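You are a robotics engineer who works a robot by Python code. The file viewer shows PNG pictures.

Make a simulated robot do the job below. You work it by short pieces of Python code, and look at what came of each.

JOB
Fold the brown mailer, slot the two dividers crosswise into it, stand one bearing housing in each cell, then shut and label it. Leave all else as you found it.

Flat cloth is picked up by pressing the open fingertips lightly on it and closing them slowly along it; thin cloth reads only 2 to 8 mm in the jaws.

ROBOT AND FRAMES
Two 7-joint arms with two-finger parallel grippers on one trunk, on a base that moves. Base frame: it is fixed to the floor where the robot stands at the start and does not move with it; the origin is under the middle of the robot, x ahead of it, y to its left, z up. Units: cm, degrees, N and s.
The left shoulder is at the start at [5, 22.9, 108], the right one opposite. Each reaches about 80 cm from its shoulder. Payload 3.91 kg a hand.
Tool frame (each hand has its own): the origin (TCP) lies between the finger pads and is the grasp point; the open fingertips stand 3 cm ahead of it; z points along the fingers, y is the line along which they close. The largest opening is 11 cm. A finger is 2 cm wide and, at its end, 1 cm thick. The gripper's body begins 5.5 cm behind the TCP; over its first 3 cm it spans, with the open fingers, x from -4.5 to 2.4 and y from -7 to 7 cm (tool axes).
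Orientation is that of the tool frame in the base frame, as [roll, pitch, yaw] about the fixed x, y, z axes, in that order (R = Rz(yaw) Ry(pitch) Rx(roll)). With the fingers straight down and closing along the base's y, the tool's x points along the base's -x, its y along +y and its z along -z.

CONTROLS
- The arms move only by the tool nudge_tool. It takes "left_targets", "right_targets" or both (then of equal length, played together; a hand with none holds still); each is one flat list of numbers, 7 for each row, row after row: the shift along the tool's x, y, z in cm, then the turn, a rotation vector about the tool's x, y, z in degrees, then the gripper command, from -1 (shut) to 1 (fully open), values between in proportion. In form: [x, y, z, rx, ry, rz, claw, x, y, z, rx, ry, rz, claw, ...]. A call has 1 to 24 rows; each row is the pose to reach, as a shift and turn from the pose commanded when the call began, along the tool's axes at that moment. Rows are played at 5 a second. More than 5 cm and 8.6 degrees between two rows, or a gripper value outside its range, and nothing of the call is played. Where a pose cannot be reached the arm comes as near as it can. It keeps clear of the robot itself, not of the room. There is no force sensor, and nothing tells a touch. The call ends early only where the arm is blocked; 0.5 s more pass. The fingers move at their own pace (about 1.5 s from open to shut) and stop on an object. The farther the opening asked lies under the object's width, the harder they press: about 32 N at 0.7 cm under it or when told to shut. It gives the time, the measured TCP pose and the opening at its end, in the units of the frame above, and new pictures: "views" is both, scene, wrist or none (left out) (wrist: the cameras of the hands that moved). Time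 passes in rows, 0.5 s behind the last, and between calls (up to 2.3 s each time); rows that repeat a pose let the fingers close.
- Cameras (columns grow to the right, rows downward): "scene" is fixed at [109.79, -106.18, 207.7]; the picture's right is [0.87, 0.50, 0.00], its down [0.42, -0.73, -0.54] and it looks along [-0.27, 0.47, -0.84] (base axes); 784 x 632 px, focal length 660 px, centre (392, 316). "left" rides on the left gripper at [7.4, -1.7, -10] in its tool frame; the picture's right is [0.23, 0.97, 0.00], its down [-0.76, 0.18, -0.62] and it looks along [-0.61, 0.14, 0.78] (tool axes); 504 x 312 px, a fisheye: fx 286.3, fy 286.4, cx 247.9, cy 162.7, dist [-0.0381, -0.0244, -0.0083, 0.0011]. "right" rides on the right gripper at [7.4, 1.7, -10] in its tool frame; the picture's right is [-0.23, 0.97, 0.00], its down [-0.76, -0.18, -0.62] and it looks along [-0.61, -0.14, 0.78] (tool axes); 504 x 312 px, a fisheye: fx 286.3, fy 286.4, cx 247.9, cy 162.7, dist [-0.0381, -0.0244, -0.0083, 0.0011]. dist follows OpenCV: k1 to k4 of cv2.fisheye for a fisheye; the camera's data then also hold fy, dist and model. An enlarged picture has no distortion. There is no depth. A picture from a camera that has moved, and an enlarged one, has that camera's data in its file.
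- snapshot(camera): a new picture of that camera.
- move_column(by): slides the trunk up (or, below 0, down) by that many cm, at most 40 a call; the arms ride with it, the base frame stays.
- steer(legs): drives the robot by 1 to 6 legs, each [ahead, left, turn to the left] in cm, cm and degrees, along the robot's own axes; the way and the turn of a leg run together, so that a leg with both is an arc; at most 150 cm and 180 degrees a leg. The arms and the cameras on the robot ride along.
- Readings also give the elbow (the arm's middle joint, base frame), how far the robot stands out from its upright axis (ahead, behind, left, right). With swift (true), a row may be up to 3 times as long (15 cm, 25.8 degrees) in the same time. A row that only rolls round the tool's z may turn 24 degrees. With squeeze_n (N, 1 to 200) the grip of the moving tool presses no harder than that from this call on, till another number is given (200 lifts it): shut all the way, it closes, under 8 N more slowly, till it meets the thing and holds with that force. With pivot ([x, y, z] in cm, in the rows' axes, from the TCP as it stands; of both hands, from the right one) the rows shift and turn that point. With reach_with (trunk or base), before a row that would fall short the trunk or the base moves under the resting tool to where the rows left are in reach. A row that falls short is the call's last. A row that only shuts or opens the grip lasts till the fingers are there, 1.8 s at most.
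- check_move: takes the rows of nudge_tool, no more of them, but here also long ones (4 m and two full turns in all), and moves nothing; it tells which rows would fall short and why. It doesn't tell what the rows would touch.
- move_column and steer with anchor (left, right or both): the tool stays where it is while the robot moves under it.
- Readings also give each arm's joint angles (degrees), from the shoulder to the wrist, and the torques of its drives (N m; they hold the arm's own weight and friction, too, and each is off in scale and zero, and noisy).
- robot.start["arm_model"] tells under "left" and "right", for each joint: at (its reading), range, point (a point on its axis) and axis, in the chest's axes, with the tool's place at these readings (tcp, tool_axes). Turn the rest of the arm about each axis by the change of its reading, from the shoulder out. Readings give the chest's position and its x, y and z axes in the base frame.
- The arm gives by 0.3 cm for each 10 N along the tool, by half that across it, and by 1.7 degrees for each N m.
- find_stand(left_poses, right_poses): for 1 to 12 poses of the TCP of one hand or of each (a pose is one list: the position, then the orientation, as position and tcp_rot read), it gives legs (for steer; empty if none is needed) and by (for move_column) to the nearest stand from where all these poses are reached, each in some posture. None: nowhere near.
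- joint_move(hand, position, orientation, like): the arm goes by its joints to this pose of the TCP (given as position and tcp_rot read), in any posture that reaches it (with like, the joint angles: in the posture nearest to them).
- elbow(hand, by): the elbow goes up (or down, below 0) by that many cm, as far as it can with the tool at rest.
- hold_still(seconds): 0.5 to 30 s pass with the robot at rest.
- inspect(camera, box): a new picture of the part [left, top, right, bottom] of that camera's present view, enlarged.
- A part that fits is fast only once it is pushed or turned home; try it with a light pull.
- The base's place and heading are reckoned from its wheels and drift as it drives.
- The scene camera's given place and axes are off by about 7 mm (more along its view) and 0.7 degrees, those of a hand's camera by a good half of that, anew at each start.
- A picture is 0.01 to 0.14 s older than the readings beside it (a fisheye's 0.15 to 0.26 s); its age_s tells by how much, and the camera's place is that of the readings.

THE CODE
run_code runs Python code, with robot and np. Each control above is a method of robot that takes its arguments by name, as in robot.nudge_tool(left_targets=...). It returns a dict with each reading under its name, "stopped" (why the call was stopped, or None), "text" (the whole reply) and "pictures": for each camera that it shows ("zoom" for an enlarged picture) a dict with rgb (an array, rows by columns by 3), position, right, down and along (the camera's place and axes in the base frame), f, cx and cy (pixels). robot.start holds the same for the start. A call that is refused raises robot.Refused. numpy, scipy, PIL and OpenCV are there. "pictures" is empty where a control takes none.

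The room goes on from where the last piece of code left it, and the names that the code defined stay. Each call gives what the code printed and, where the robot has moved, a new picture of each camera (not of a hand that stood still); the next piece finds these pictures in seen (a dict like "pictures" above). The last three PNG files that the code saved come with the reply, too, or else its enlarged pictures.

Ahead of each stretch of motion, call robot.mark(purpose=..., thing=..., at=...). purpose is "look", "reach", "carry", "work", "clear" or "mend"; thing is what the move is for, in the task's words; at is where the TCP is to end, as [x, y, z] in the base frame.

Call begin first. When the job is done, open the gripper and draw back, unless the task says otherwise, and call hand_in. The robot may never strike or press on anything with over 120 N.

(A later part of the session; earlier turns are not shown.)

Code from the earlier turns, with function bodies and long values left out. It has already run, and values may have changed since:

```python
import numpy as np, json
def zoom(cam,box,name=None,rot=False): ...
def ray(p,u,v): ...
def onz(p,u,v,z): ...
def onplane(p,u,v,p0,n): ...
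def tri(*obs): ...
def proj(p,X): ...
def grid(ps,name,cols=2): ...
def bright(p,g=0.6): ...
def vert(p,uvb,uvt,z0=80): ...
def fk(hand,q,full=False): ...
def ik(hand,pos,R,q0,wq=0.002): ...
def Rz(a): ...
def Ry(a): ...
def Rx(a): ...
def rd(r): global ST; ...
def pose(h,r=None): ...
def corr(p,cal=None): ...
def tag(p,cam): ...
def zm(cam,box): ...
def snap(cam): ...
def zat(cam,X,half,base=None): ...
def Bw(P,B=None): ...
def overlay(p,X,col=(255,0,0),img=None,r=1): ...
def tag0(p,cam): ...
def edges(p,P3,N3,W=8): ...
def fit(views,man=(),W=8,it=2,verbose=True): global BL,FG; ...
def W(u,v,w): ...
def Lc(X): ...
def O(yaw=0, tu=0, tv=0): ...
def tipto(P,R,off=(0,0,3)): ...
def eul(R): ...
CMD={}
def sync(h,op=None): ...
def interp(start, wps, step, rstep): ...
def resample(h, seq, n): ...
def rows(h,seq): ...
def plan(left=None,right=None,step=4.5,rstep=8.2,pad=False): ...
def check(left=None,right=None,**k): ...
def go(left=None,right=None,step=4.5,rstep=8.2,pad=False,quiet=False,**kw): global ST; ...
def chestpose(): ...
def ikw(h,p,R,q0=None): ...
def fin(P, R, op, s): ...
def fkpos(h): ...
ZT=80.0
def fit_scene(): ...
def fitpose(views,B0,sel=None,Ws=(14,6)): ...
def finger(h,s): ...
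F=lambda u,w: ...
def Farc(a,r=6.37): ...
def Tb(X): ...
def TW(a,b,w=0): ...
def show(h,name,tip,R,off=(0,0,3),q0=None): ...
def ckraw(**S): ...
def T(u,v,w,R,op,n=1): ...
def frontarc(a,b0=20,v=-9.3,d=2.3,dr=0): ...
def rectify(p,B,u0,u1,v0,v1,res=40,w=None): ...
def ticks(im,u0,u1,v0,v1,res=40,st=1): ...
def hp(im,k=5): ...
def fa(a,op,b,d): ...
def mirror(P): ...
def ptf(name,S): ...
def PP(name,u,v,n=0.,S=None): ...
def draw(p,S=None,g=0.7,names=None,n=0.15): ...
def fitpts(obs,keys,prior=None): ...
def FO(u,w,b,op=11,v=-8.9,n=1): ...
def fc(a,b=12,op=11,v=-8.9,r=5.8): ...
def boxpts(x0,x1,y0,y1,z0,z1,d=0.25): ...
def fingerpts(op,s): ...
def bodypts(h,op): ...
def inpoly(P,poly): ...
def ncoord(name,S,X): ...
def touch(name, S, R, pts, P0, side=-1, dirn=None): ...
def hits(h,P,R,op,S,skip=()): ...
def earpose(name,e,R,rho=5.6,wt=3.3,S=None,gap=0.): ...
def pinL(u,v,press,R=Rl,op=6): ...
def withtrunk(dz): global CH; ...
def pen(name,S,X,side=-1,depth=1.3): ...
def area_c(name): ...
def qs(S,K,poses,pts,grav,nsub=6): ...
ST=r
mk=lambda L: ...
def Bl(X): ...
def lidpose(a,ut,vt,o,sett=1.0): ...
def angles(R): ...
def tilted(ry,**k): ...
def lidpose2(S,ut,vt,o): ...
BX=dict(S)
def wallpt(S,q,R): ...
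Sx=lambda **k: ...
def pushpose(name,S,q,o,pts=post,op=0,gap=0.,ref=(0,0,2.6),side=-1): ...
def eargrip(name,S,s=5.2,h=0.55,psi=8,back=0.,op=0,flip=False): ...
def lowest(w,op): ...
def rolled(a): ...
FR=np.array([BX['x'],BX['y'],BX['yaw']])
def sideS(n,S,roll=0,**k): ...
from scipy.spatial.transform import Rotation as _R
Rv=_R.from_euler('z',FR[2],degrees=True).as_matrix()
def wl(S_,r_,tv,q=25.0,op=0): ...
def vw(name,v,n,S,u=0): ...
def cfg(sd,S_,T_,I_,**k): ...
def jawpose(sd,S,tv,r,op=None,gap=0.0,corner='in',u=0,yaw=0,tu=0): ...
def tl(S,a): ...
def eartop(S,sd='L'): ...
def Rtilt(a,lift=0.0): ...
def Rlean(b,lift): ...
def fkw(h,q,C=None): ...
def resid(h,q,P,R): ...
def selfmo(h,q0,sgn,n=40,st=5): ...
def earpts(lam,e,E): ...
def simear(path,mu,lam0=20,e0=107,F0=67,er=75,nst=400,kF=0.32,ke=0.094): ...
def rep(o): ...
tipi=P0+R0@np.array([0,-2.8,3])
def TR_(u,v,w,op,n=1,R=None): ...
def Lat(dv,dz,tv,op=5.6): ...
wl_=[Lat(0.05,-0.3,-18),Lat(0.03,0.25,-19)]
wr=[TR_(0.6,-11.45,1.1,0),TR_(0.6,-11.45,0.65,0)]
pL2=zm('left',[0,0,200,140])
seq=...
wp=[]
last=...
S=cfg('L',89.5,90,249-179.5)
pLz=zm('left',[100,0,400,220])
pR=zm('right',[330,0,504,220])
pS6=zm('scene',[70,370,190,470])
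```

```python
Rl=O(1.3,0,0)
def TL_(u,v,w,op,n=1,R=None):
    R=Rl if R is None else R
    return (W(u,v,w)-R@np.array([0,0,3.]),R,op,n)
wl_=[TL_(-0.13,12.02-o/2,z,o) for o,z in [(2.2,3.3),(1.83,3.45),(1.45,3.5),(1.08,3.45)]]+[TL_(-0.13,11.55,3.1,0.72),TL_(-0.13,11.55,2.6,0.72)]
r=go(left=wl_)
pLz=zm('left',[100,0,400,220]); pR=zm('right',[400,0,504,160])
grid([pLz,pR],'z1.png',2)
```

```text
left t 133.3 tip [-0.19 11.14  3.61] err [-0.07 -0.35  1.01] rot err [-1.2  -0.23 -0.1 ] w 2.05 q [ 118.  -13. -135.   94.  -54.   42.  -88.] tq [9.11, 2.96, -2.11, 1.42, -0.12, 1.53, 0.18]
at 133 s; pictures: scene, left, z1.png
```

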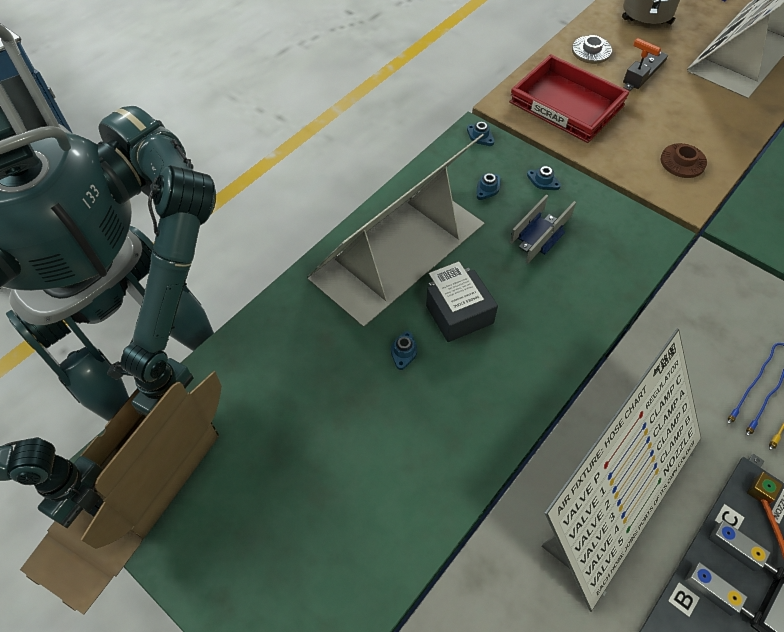

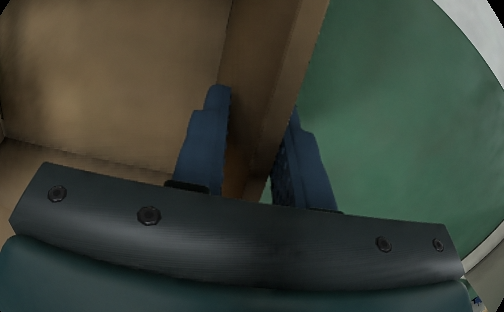

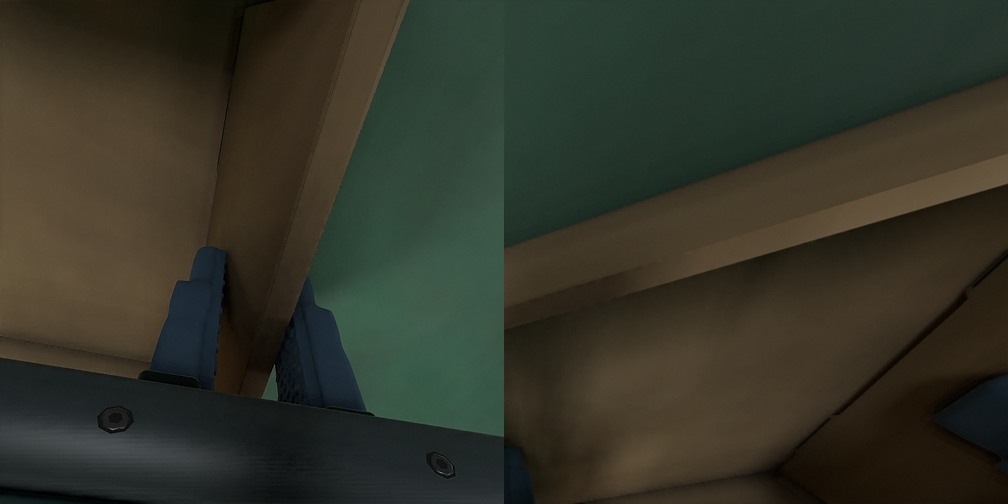

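```python
def TO_(vo,w,op,tv,opc=None,n=1,u=-0.13):
    R=O(1.3,0,tv); return (W(u,vo,w)-R@np.array([0,op/2,3.]),R,op if opc is None else opc,n)
wl_=[TO_(12.15,3.5,2.4,0,2.7),TO_(12.15,2.5,3.2,1,3.4),TO_(12.1,1.3,3.5,2,3.75),
     TO_(12.08,1.3,3.1,1.6,3.0),TO_(12.06,1.3,2.6,1.0,2.4),TO_(12.05,1.3,2.1,0.3,1.75),TO_(12.03,1.32,1.6,-0.3,1.15),TO_(12.02,1.32,1.15,-0.5,0.6),TO_(12.02,1.3,0.98,0,0.25)]
r=go(left=wl_)
pLz=zm('left',[100,0,400,220]); pR=zm('right',[400,0,504,160])
grid([pLz,pR],'z1.png',2)
```

```text
left t 135.6 tip [-0.27 11.09  1.56] err [-0.16 -0.36  0.26] rot err [-1.6  -0.23 -0.1 ] w 1.93 q [ 108.   -7. -128.   93.  -70.   49.  -80.] tq [12.71, 2.46, -0.08, 0.93, 0.29, 2.11, 0.03]
at 136 s; pictures: scene, left, z1.png
```

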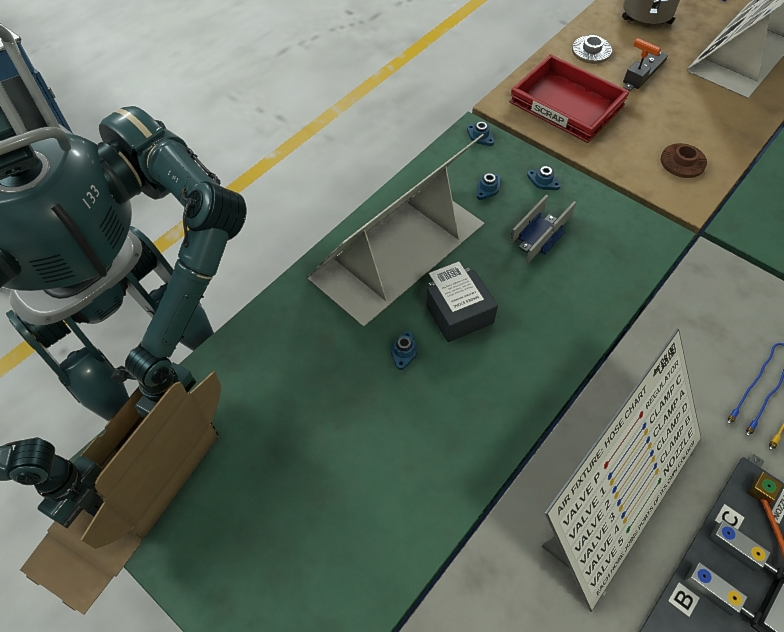

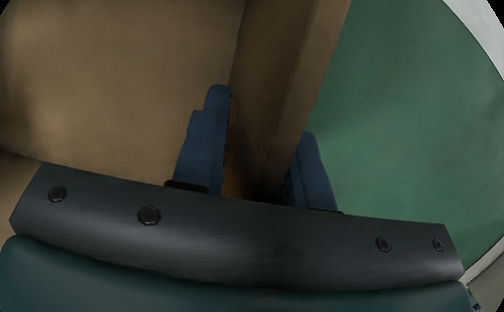

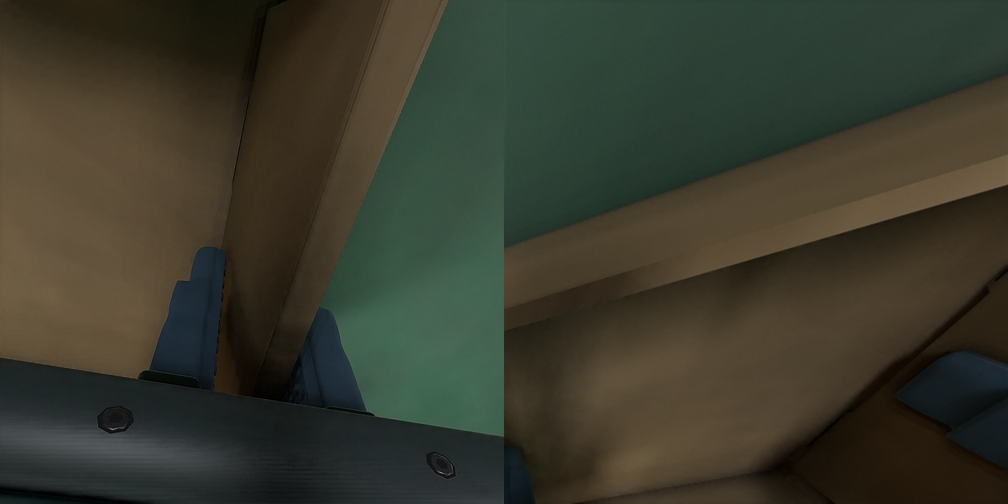

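```python
a=zm('right',[440,40,504,120]); b=zm('left',[200,0,290,90]); c=zm('left',[250,0,360,110]); d=snap('right')
grid([bright(a) if False else a,b,c,d],'z1.png',2)
from PIL import Image
ims=[np.clip((p['rgb'].astype(float)/255)**0.55*255*1.15,0,255).astype(np.uint8) for p in (a,b,c)]
Image.fromarray(np.concatenate(ims,1)).save('z1.png')
```

```text
at 136 s; pictures: z1.png
```

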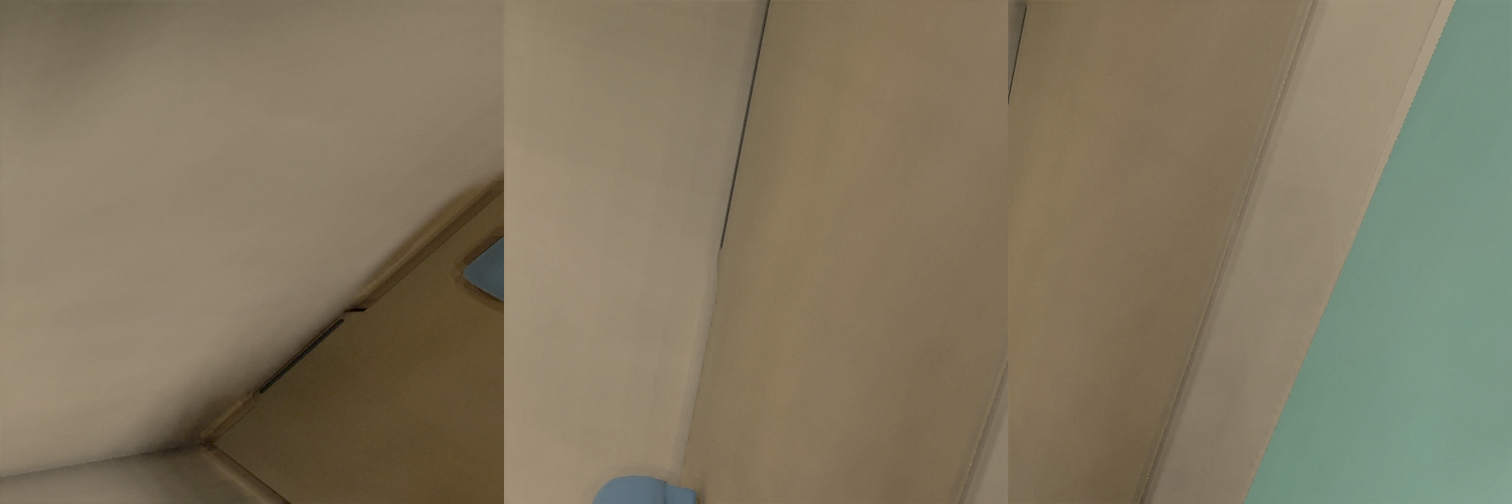

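```python
for (px,py) in [(766-504,0),(722-504,247)]:
    print('tab',np.round(Lc(onz(corr(b),px,py,ZT+0.35)),2))
for (px,py) in [(343,321),(261,392)]:
    print('tabR',np.round(Lc(onz(corr(a),px,py,ZT+0.35)),2))
wl_=[TO_(12.05,1.55,1.5,-3,0),TO_(12.05,1.55,1.3,-6,0)]
r=go(left=wl_)
a=zm('right',[440,40,504,120]); b=zm('left',[200,0,290,90]); c=zm('left',[250,0,360,110])
def gam(ps,g=0.55,name='z1.png'):
    ims=[np.clip((p['rgb'].astype(float)/255)**g*255*1.15,0,255).astype(np.uint8) for p in ps]
    H=max(i.shape[0] for i in ims); ims=[np.pad(i,((0,H-i.shape[0]),(0,0),(0,0))) for i in ims]
    Image.fromarray(np.concatenate(ims,1)).save(name)
gam([a,b,c])
```

```text
tab [-5.4   9.58  0.35]
tab [-3.17  9.66  0.35]
tabR [ 3.16 10.05  0.35]
tabR [ 5.69 10.06  0.35]
left t 136.4 tip [-0.34 11.43  1.65] err [-0.22 -0.03  0.04] rot err [ 1.   -0.02 -0.29] w 1.36 q [ 108.   -5. -128.   96.  -73.   45.  -78.] tq [17.15, 3.74, 1.99, -0.54, -0.19, -0.32, 0.1]
at 136 s; pictures: scene, left, z1.png
```

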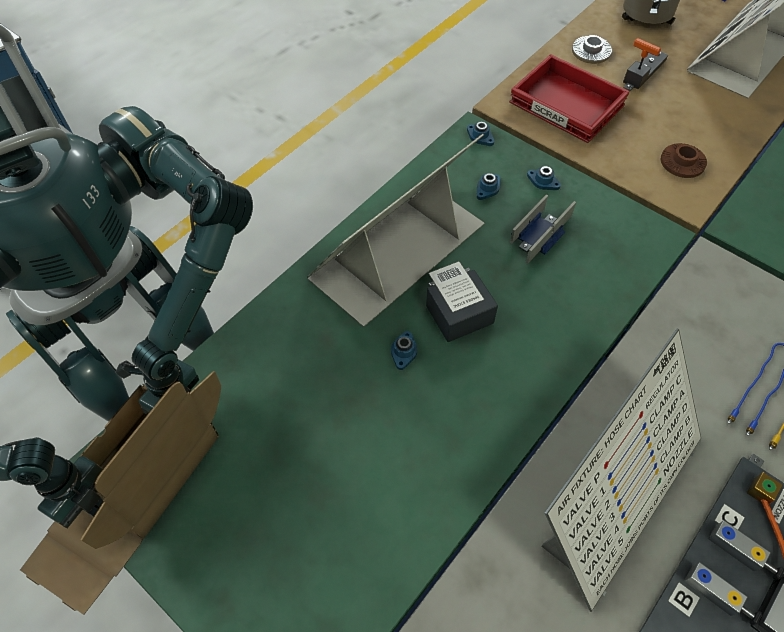

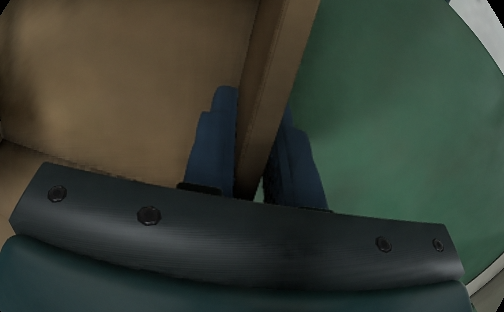

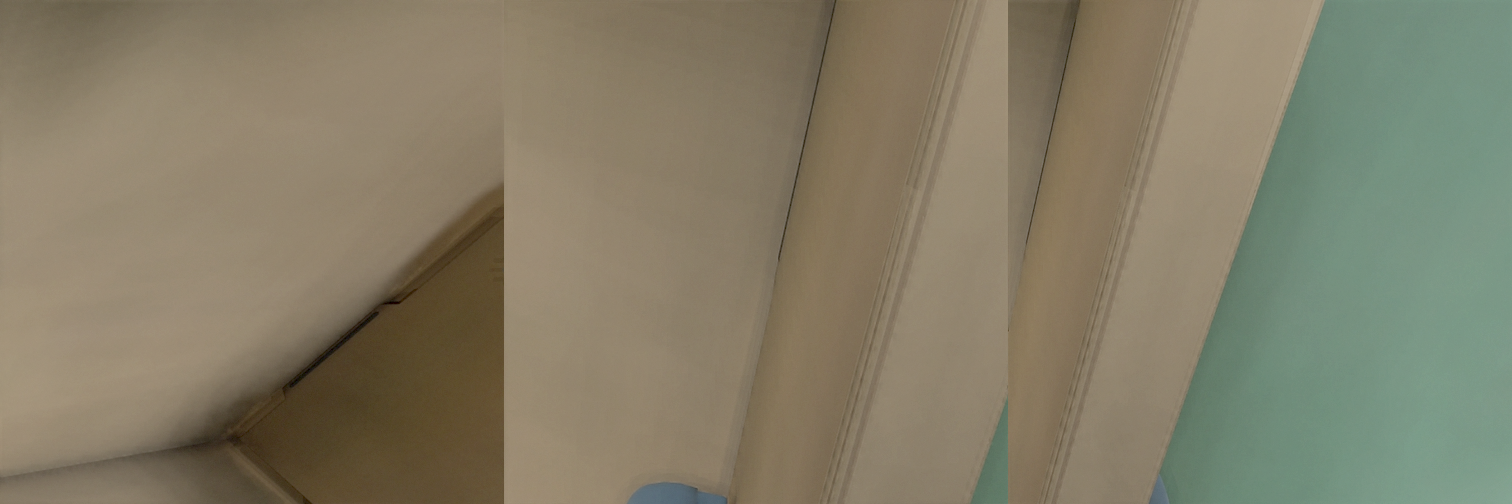

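```python
wl_=[TO_(12.07,1.55,1.4,-4.5,1.35),TO_(12.07,1.5,1.4,-1,1.35),TO_(12.07,1.5,1.4,1.5,1.35),TO_(12.07,1.5,1.25,1.0,0.4),TO_(12.07,1.52,1.05,-1.0,0),TO_(12.07,1.52,0.98,-1.0,0)]
r=go(left=wl_)
a=zm('right',[440,40,504,120]); b=zm('left',[200,0,290,90]); c=zm('left',[250,0,360,110])
gam([a,b,c])
```

```text
left t 137.9 tip [-0.32 11.61  1.62] err [-0.19  0.04  0.09] rot err [-0.1   0.18 -0.2 ] w 0.96 q [ 106.   -6. -127.   93.  -72.   51.  -79.] tq [15.82, 2.35, 2.72, -0.23, 0.24, 0.24, 0.11]
at 138 s; pictures: scene, left, z1.png
```

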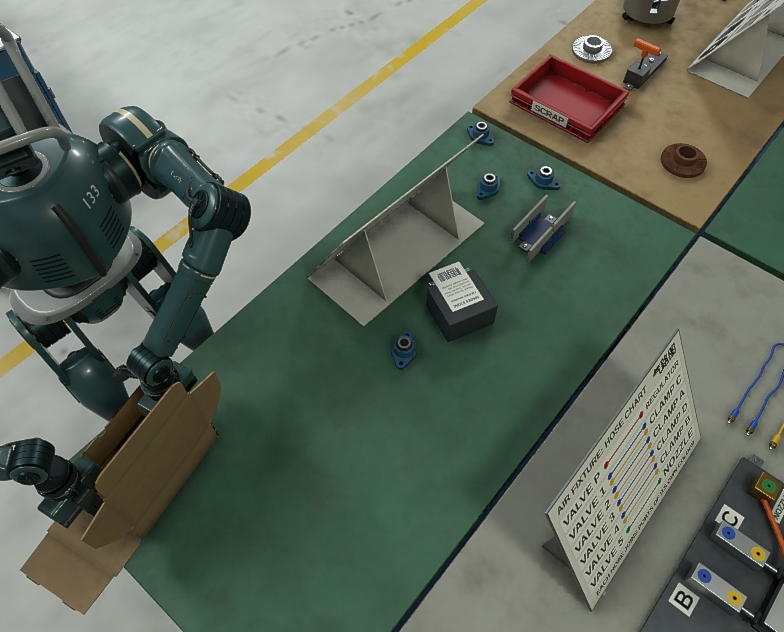

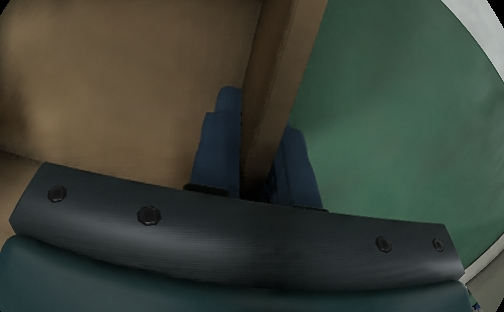

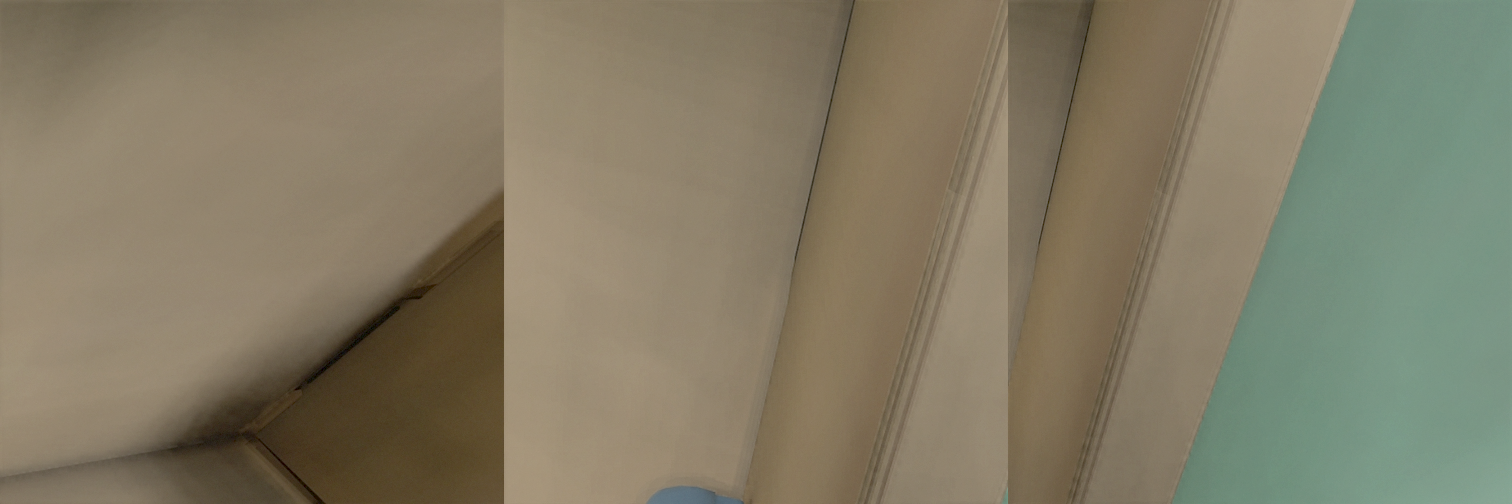

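```python
wl_=[TO_(12.07,1.5,0.96,0,0),TO_(12.07,1.2,0.96,0.3,0),TO_(12.07,0.85,0.96,0.3,0)]
r=go(left=wl_,squeeze_n=5)
a=zm('right',[440,40,504,120]); b=zm('left',[200,0,290,90]); c=zm('left',[250,0,360,110])
gam([a,b,c])
```

```text
left t 139.1 tip [-0.16 11.56  1.26] err [-0.03 -0.    0.41] rot err [-0.4  0.1 -0.2] w 1.01 q [ 106.   -7. -127.   92.  -72.   52.  -80.] tq [12.64, 1.71, 1.25, -0.12, -0.16, -0.48, 0.22]
at 139 s; pictures: scene, z1.png
```

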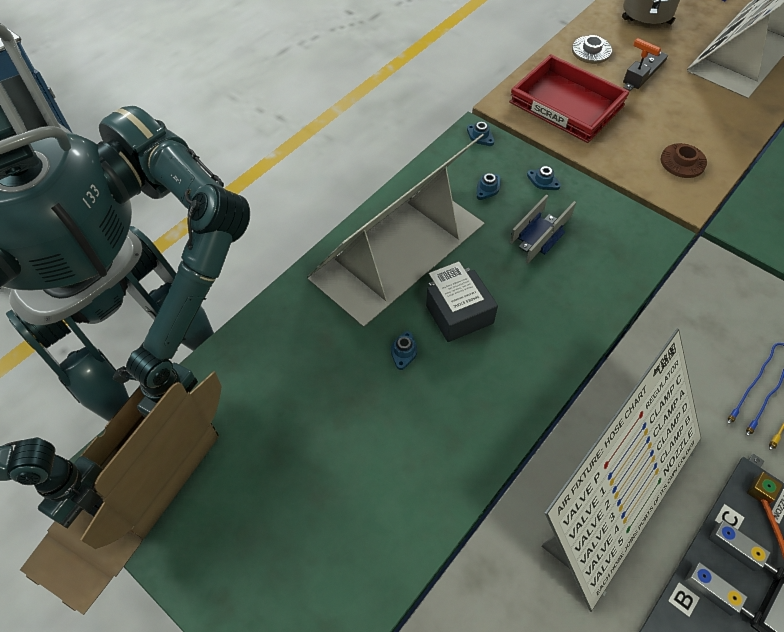

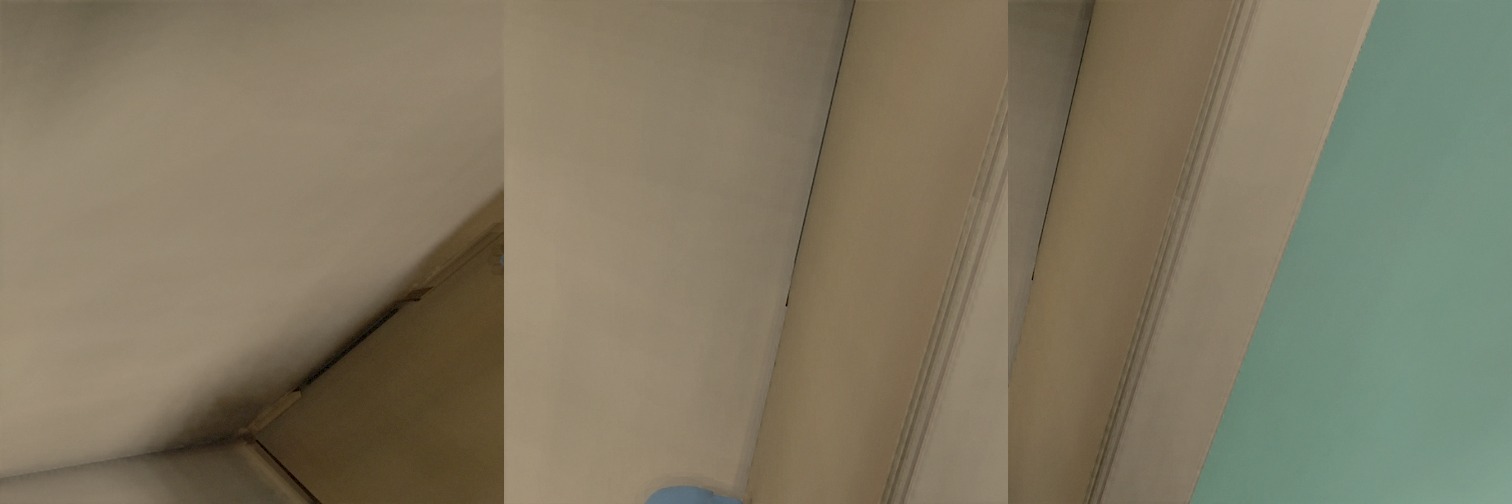

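```python
a=zm('right',[470,70,504,115]); a2=zm('right',[470,0,504,60]); d=snap('right')
def stretch(p,g=0.7,lo=1,hi=99.5):
    x=p['rgb'].astype(float); l,h=np.percentile(x,lo),np.percentile(x,hi); return np.clip(((x-l)/(h-l)).clip(0,1)**g*255,0,255).astype(np.uint8)
def cat(ims,name='z1.png',s=1):
    ims=[np.array(Image.fromarray(i).resize((int(i.shape[1]*s),int(i.shape[0]*s)),Image.BICUBIC)) for i in ims]
    H=max(i.shape[0] for i in ims); ims=[np.pad(i,((0,H-i.shape[0]),(0,0),(0,0))) for i in ims]
    Image.fromarray(np.concatenate(ims,1)).save(name)
cat([stretch(a),stretch(a2),stretch(d)])
b=zm('left',[235,0,285,60]); e=zm('left',[250,0,330,40])
cat([stretch(b),stretch(e),stretch(snap('left'))],'z2.png')
```

```text
at 139 s; pictures: z1.png, z2.png
```

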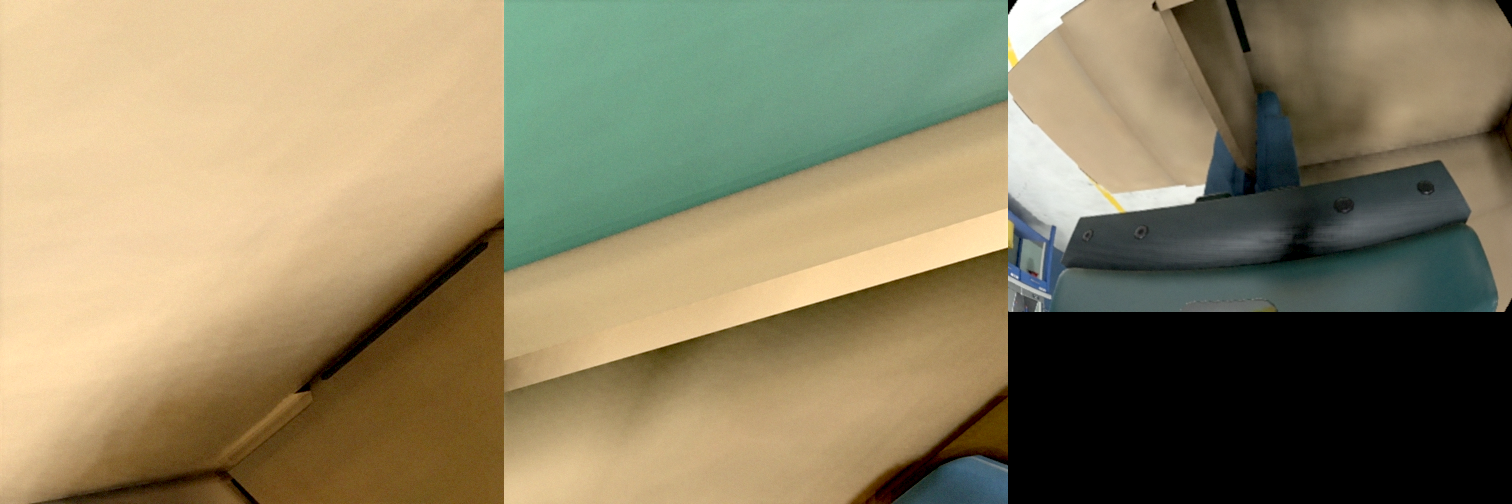

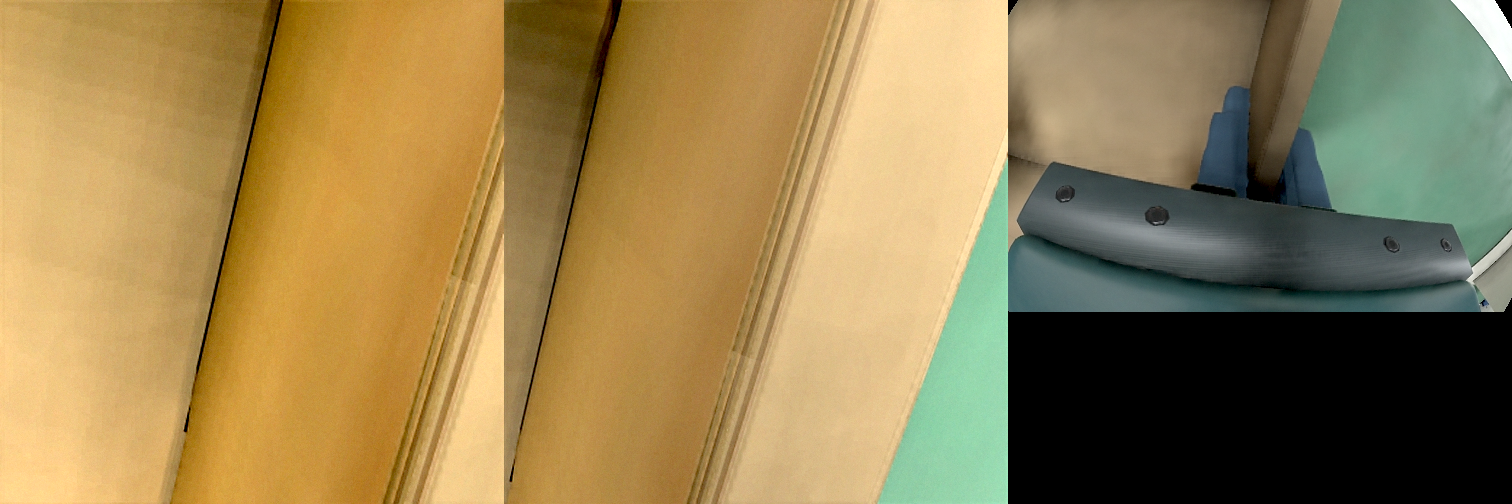

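```python
def TP_(u,v,w,tu,op=0,n=1,yaw=1.3):
    R=O(yaw,tu,0); return (W(u,v,w)-R@np.array([0,0,3.]),R,op,n)
wl_=[TP_(0.0,11.56,1.3,7.5),TP_(0.2,11.56,1.5,15),TP_(0.4,11.56,1.7,22.5),TP_(0.5,11.56,1.75,30),TP_(0.5,11.56,1.0,30),TP_(0.5,11.56,0.3,30)]
for w in wl_: print(np.round(Lc(w[0]+w[1]@np.array([2.4,0,-5.5])),2),np.round(Lc(w[0]+w[1]@np.array([1,0,3])),2),np.round(Lc(w[0]+w[1]@np.array([7.4,-1.7,-10])),2))
c=ckraw(left=[w[:3] for w in wl_])
robot.mark(purpose='work',thing='left inner wall of the mailer',at=[float(x) for x in wl_[-1][0]])
r=go(left=wl_,squeeze_n=6)
a=zm('right',[470,70,504,115]); a2=zm('right',[470,0,504,60]); b=snap('left')
cat([stretch(a),stretch(a2),stretch(b)])
```

```text
[-3.49 11.51  9.41] [-0.99 11.54  1.17] [-8.99  9.69 13.23]
[-4.32 11.51  9.09] [-0.77 11.54  1.24] [-10.27   9.69  12.15]
[-5.07 11.51  8.63] [-0.52 11.54  1.32] [-11.37   9.69  10.89]
[-5.83 11.51  7.91] [-0.37 11.54  1.25] [-12.37   9.69   9.33]
[-5.83 11.51  7.16] [-0.37 11.54  0.5 ] [-12.37   9.69   8.58]
[-5.83 11.51  6.46] [-0.37 11.54 -0.2 ] [-12.37   9.69   7.88]
every row is in reach
left t 140.7 tip [ 0.45 11.7   1.3 ] err [-0.02  0.11  1.01] rot err [0.2  0.6  0.92] w 1.0 q [ 103.  -14. -126.  103. -110.   69.  -42.] tq [7.04, -1.69, 0.97, 1.05, -0.48, -2.78, 0.02]
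at 141 s; pictures: scene, left, z1.png
```

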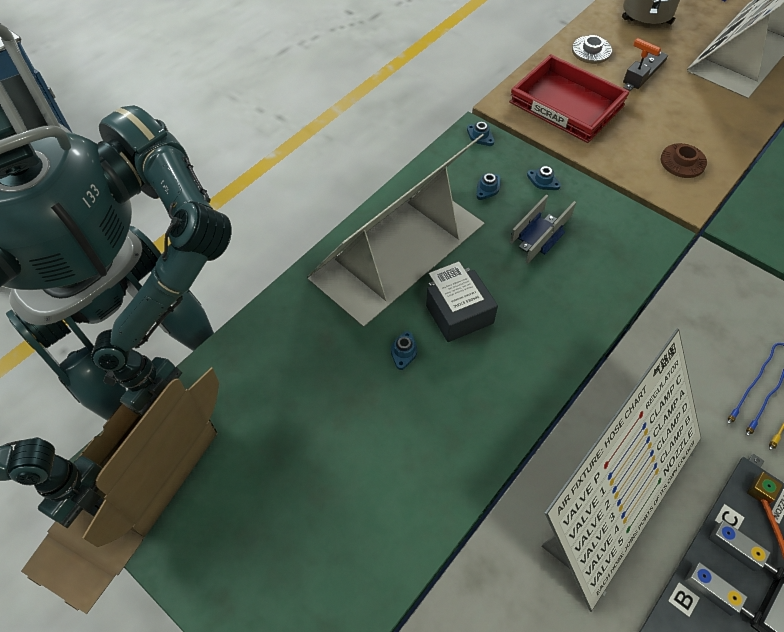

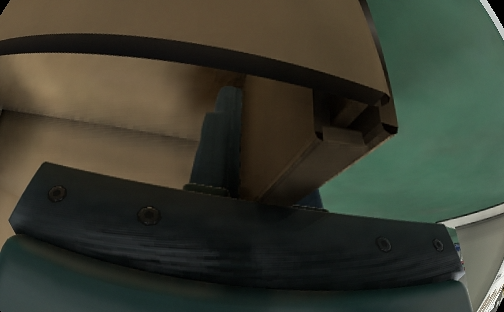

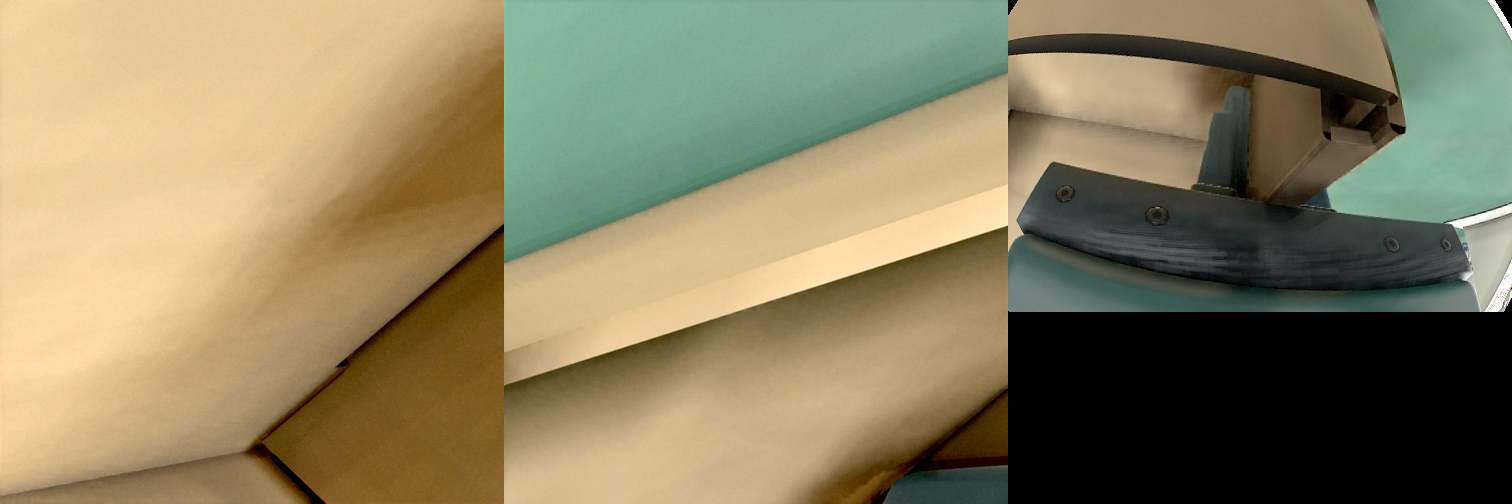

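```python
b=zm('left',[290,50,420,180]); pS=zm('scene',[0,430,190,620]); pS2=zm('scene',[90,330,300,520]); pR=snap('right')
grid([draw(pS),pS,b,draw(pR)],'z1.png',2)
print(ST['left_position'],ST['right_position'],ST['right_tcp_rot'])
```

```text
[42.95, -81.18, 83.91] [43.83, -104.07, 84.12] [179.9, 17.5, -178.7]
at 141 s; pictures: z1.png
```

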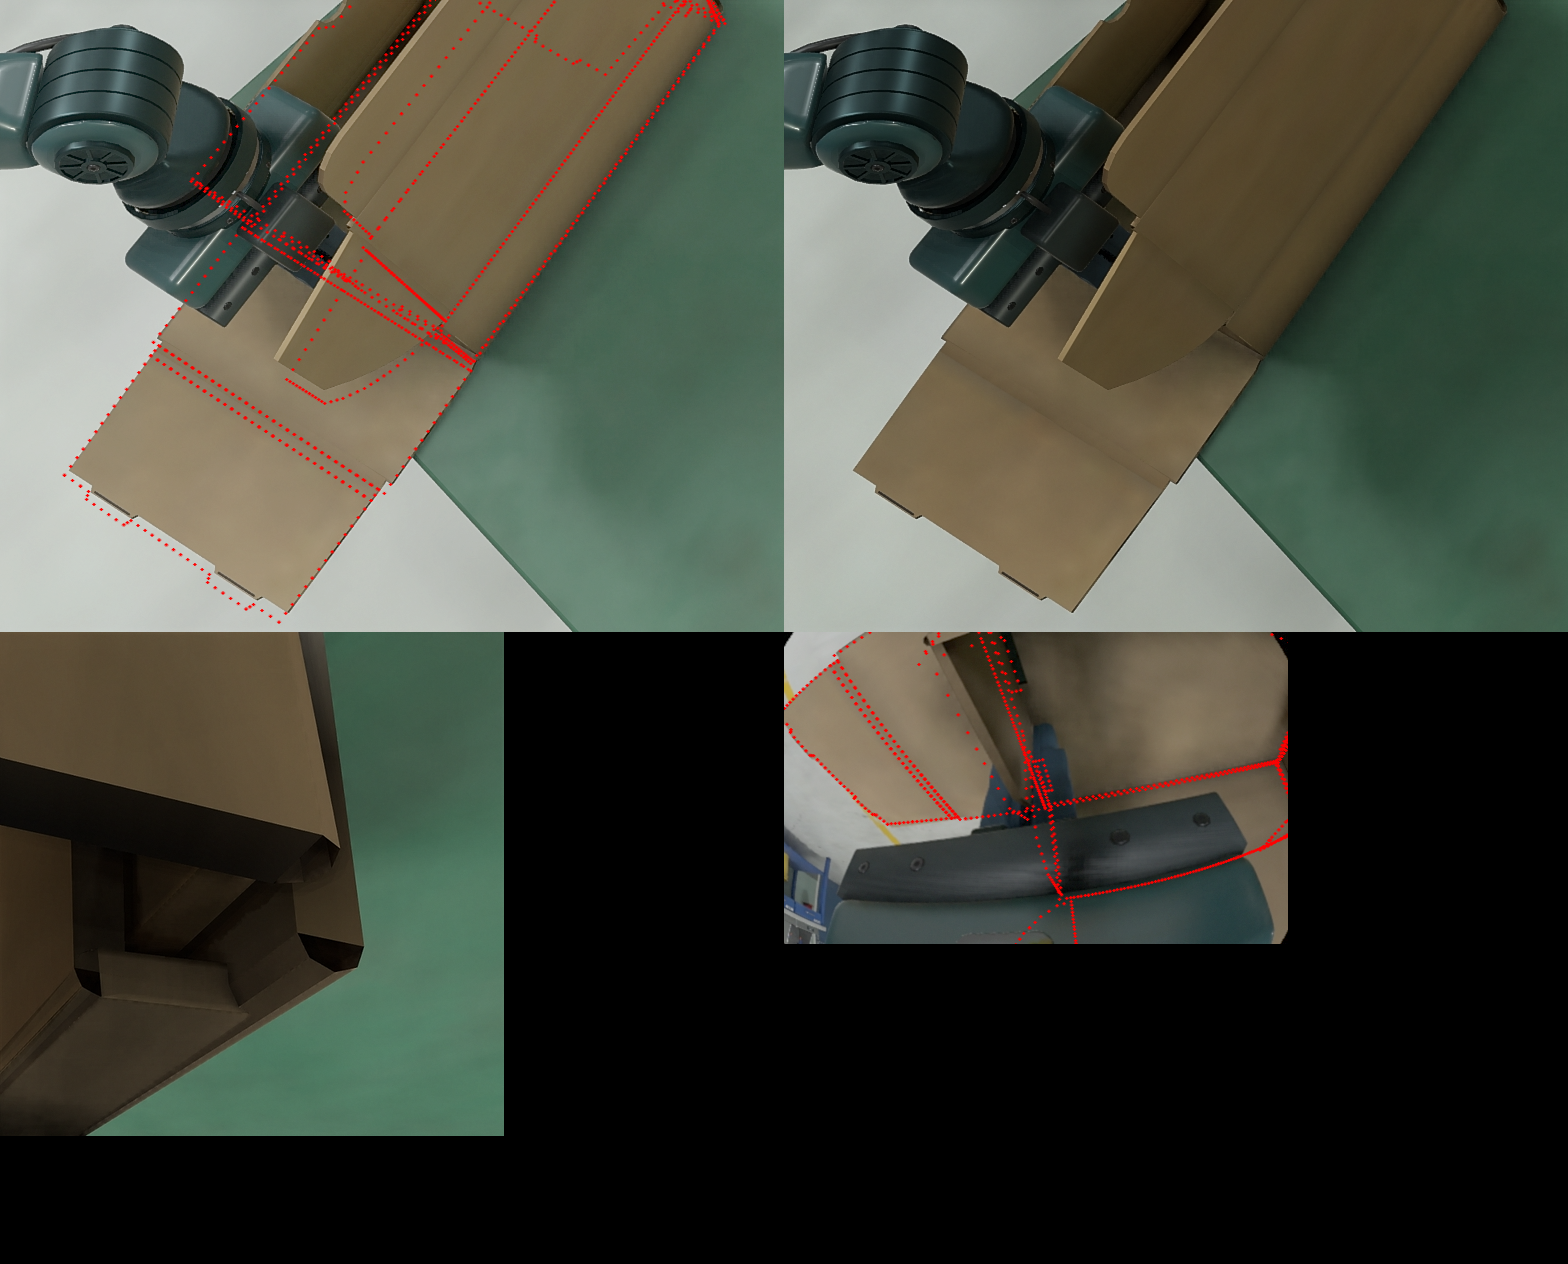

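```python
BX.update(SL=90,TL=90,IL=90,SR=0,B=86,F=85,lid=0)
obs=[(pS,'IR',(-7.8,-26.95,0.15),(70,470)),(pS,'IR',(7.8,-26.95,0),(288,612)),(pS,'SR',(-8.5,-19.25,0.15),(158,338)),(pS,'SR',(8.5,-19.25,0),(392,484)),(pS,'SR',(8.5,-11.9,0),(478,358)),
(pS,'WR',(29.2,-17.12,0),(277,359)),(pS,'WR',(22.9,-17.12,0),(324,390)),(pS,'F',(-15.57,-1.3,0),(317,29)),(pS,'SL',(8.5,11.9,0),(723,10))]
fitpts(obs,['x','y','yaw','SR','B','F'])
print('box in table frame',Tb(PP('base',0,0,0,Sx())), 'L tip in box',Bl(pose('left')[0]+pose('left')[1]@np.array([0,0,3])),'R tip',Bl(pose('right')[0]+pose('right')[1]@np.array([0,0,3])))
for nm,X in dict(H1=(75.9,-42.2),H2=(70.7,11.6),H3=(82.4,22),H4=(60.3,29.1),A0=(83.7,-2.5),A1=(86.2,11.9),B0=(89.6,-6.2),B1=(93.1,13.4),lab0=(72.9,-25.6),lab1=(77.3,-19.4),lab2=(86.7,-25.9),lab3=(82.3,-32.2),chart=(71.5,0)).items():
    print(nm,np.round(Tb(np.array([X[0]-0.6,X[1]-2.1,80])),1))
```

```text
{'x': np.float64(43.64), 'y': np.float64(-92.58), 'yaw': np.float64(2.44), 'SR': np.float64(-2.3), 'B': np.float64(86.74), 'F': np.float64(88.55)} res cm [-0.07  0.15  0.05  0.12 -0.14  0.03 -0.    0.01 -0.13  0.2   0.12 -0.05 -0.02 -0.16  0.18 -0.32  0.03 -0.03]
box in table frame [12.91 15.16  0.43] L tip in box [ 1.27 11.39  1.07] R tip [  0.6  -11.5    1.03]
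H1 [35.7 68.2  0.2]
H2 [ 21.2 120.3   0.2]
H3 [ 30.9 132.6   0.2]
H4 [  7.9 135.7   0.2]
A0 [ 36.4 108.7   0.2]
A1 [ 36.4 123.3   0.2]
B0 [ 42.9 106.1   0.2]
B1 [ 42.9 126.    0.2]
lab0 [29.8 84.   0.2]
lab1 [33.1 90.9  0.2]
lab2 [43.5 86.1  0.2]
lab3 [40.2 79.2  0.2]
chart [ 24.  109.    0.2]
at 141 s; pictures: none, as the robot has not moved
```

```python
def setFR(x,y,yaw):
    global Rv
    FR[:]=[x,y,yaw]; Rv=_R.from_euler('z',yaw,degrees=True).as_matrix()
setFR(BX['x'],BX['y'],BX['yaw'])
def TT(u,v,w,o,op,n=1):
    R=O(*o); return (W(u,v,w)-R@np.array([0,0,3.]),R,op,n)
print(angles(CMD['right'][1]),Lc(CMD['right'][0]+CMD['right'][1]@np.array([0,0,3])))
wr=[TT(0.6,-12.0,1.5,(-1.4,17,0),1.5),TT(0.5,-12.7,3.6,(-3,13,2),2.6),TT(0.2,-13.2,6.6,(-7,8,4),2.9),TT(0,-14,8.8,(-14,5,6),2.9),TT(0,-16.3,9.0,(-45,0,10),2.9),TT(0,-16.6,6.0,(-75,0,12),2.9),TT(0,-16,2.2,(-90,0,12),2.9)]
sw=[(2.9,-13.5),(2.9,-11.5),(4.2,-9.4),(5.6,-8.1),(7.0,-7.3),(8.4,-6.7),(9.8,-6.1),(11,-5.6)]
wr+=[TT(0,v,1.9,(-90,0,12),o) for o,v in sw]
wr+=[TT(0,-5.6,2.0,(-90,0,12),11),TT(0,-6.2,3.5,(-90,0,12),9.6),TT(0,-7.4,6.2,(-86,0,13),8.2),TT(0,-9.5,9.5,(-79,0,15),7.5)]
print(np.round(O(-90,0,12),2))
Lh=(CMD['left'][0]+np.array([0,0.05,0.45]),CMD['left'][1].copy(),0)
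q=np.array(ST['right_joint angles'])
for w in wr[::3]:
    q,e,el=ikw('right',w[0],w[1],q); print(np.round(q),round(float(e),2),hits('right',w[0],w[1],w[2],Sx(eFR=75,eBR=77),skip=('eFR','eBR')),np.round(Lc(w[0]+w[1]@np.array([7.4,1.7,-10])),1))
c=check(right=wr)
```

```text
[-1.6 17.7 -0.8] [  0.43 -11.75   0.65]
[[-0.04  1.   -0.01]
 [ 0.98  0.04  0.21]
 [ 0.21  0.   -0.98]]
[  67.   70.  -87.  118. -116.   64. -140.] 0.0 {} [-10.2 -10.1  11.8]
[  76.   69.  -80.  109.  -92.   82. -141.] 0.0 {} [ -7.9 -11.9  21.5]
[ 70.  66. -83.  96. -87.  77. -76.] 0.0 {} [  1.7 -11.5  16.5]
[ 69.  62. -84. 104. -91.  75. -64.] 0.0 {} [ 1.7 -4.9 16.2]
[ 70.  60. -84. 107. -93.  75. -59.] 0.0 {} [ 1.7 -2.2 16.2]
[ 70.  59. -84. 108. -93.  75. -57.] 0.0 {} [ 1.7 -1.1 16.3]
[ 76.  65. -78. 106. -83.  84. -75.] 0.0 {} [ 0.3 -5.5 24. ]
26 rows: every row is in reach
at 141 s; pictures: scene
```

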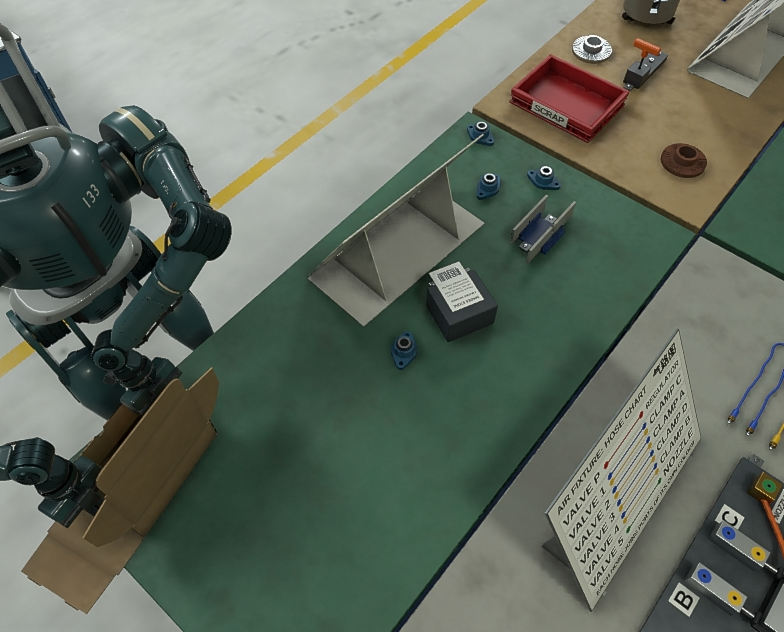

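```python
robot.mark(purpose='reach',thing='right ears of the mailer',at=[float(x) for x in wr[6][0]])
r=go(left=[Lh],right=wr[:7],pad=True,squeeze_n=200)
pS=zm('scene',[0,430,190,620]); pR=snap('right'); pL=snap('left')
S=Sx(eFR=74,eBR=77)
grid([draw(pS,S),draw(pR,S),pS,pR],'z1.png',2)
```

```text
left t 144.1 tip [ 1.17 11.31  1.17] err [-0.12  0.02  0.43] rot err [ 0.14  0.49 -0.13] w 0.87 q [ 102.  -14. -125.  103. -112.   70.  -42.] tq [10.42, 0.47, 1.28, 0.84, -0.02, -0.36, 0.23]
right t 144.1 tip [  0.07 -16.04   2.29] err [ 0.07 -0.03  0.1 ] rot err [-0.2   0.1  -0.02] w 2.88 q [ 69.  66. -82.  96. -88.  77. -76.] tq [11.05, 3.47, 7.59, 0.62, 0.22, -0.2, -0.15]
at 144 s; pictures: scene, right, z1.png
```

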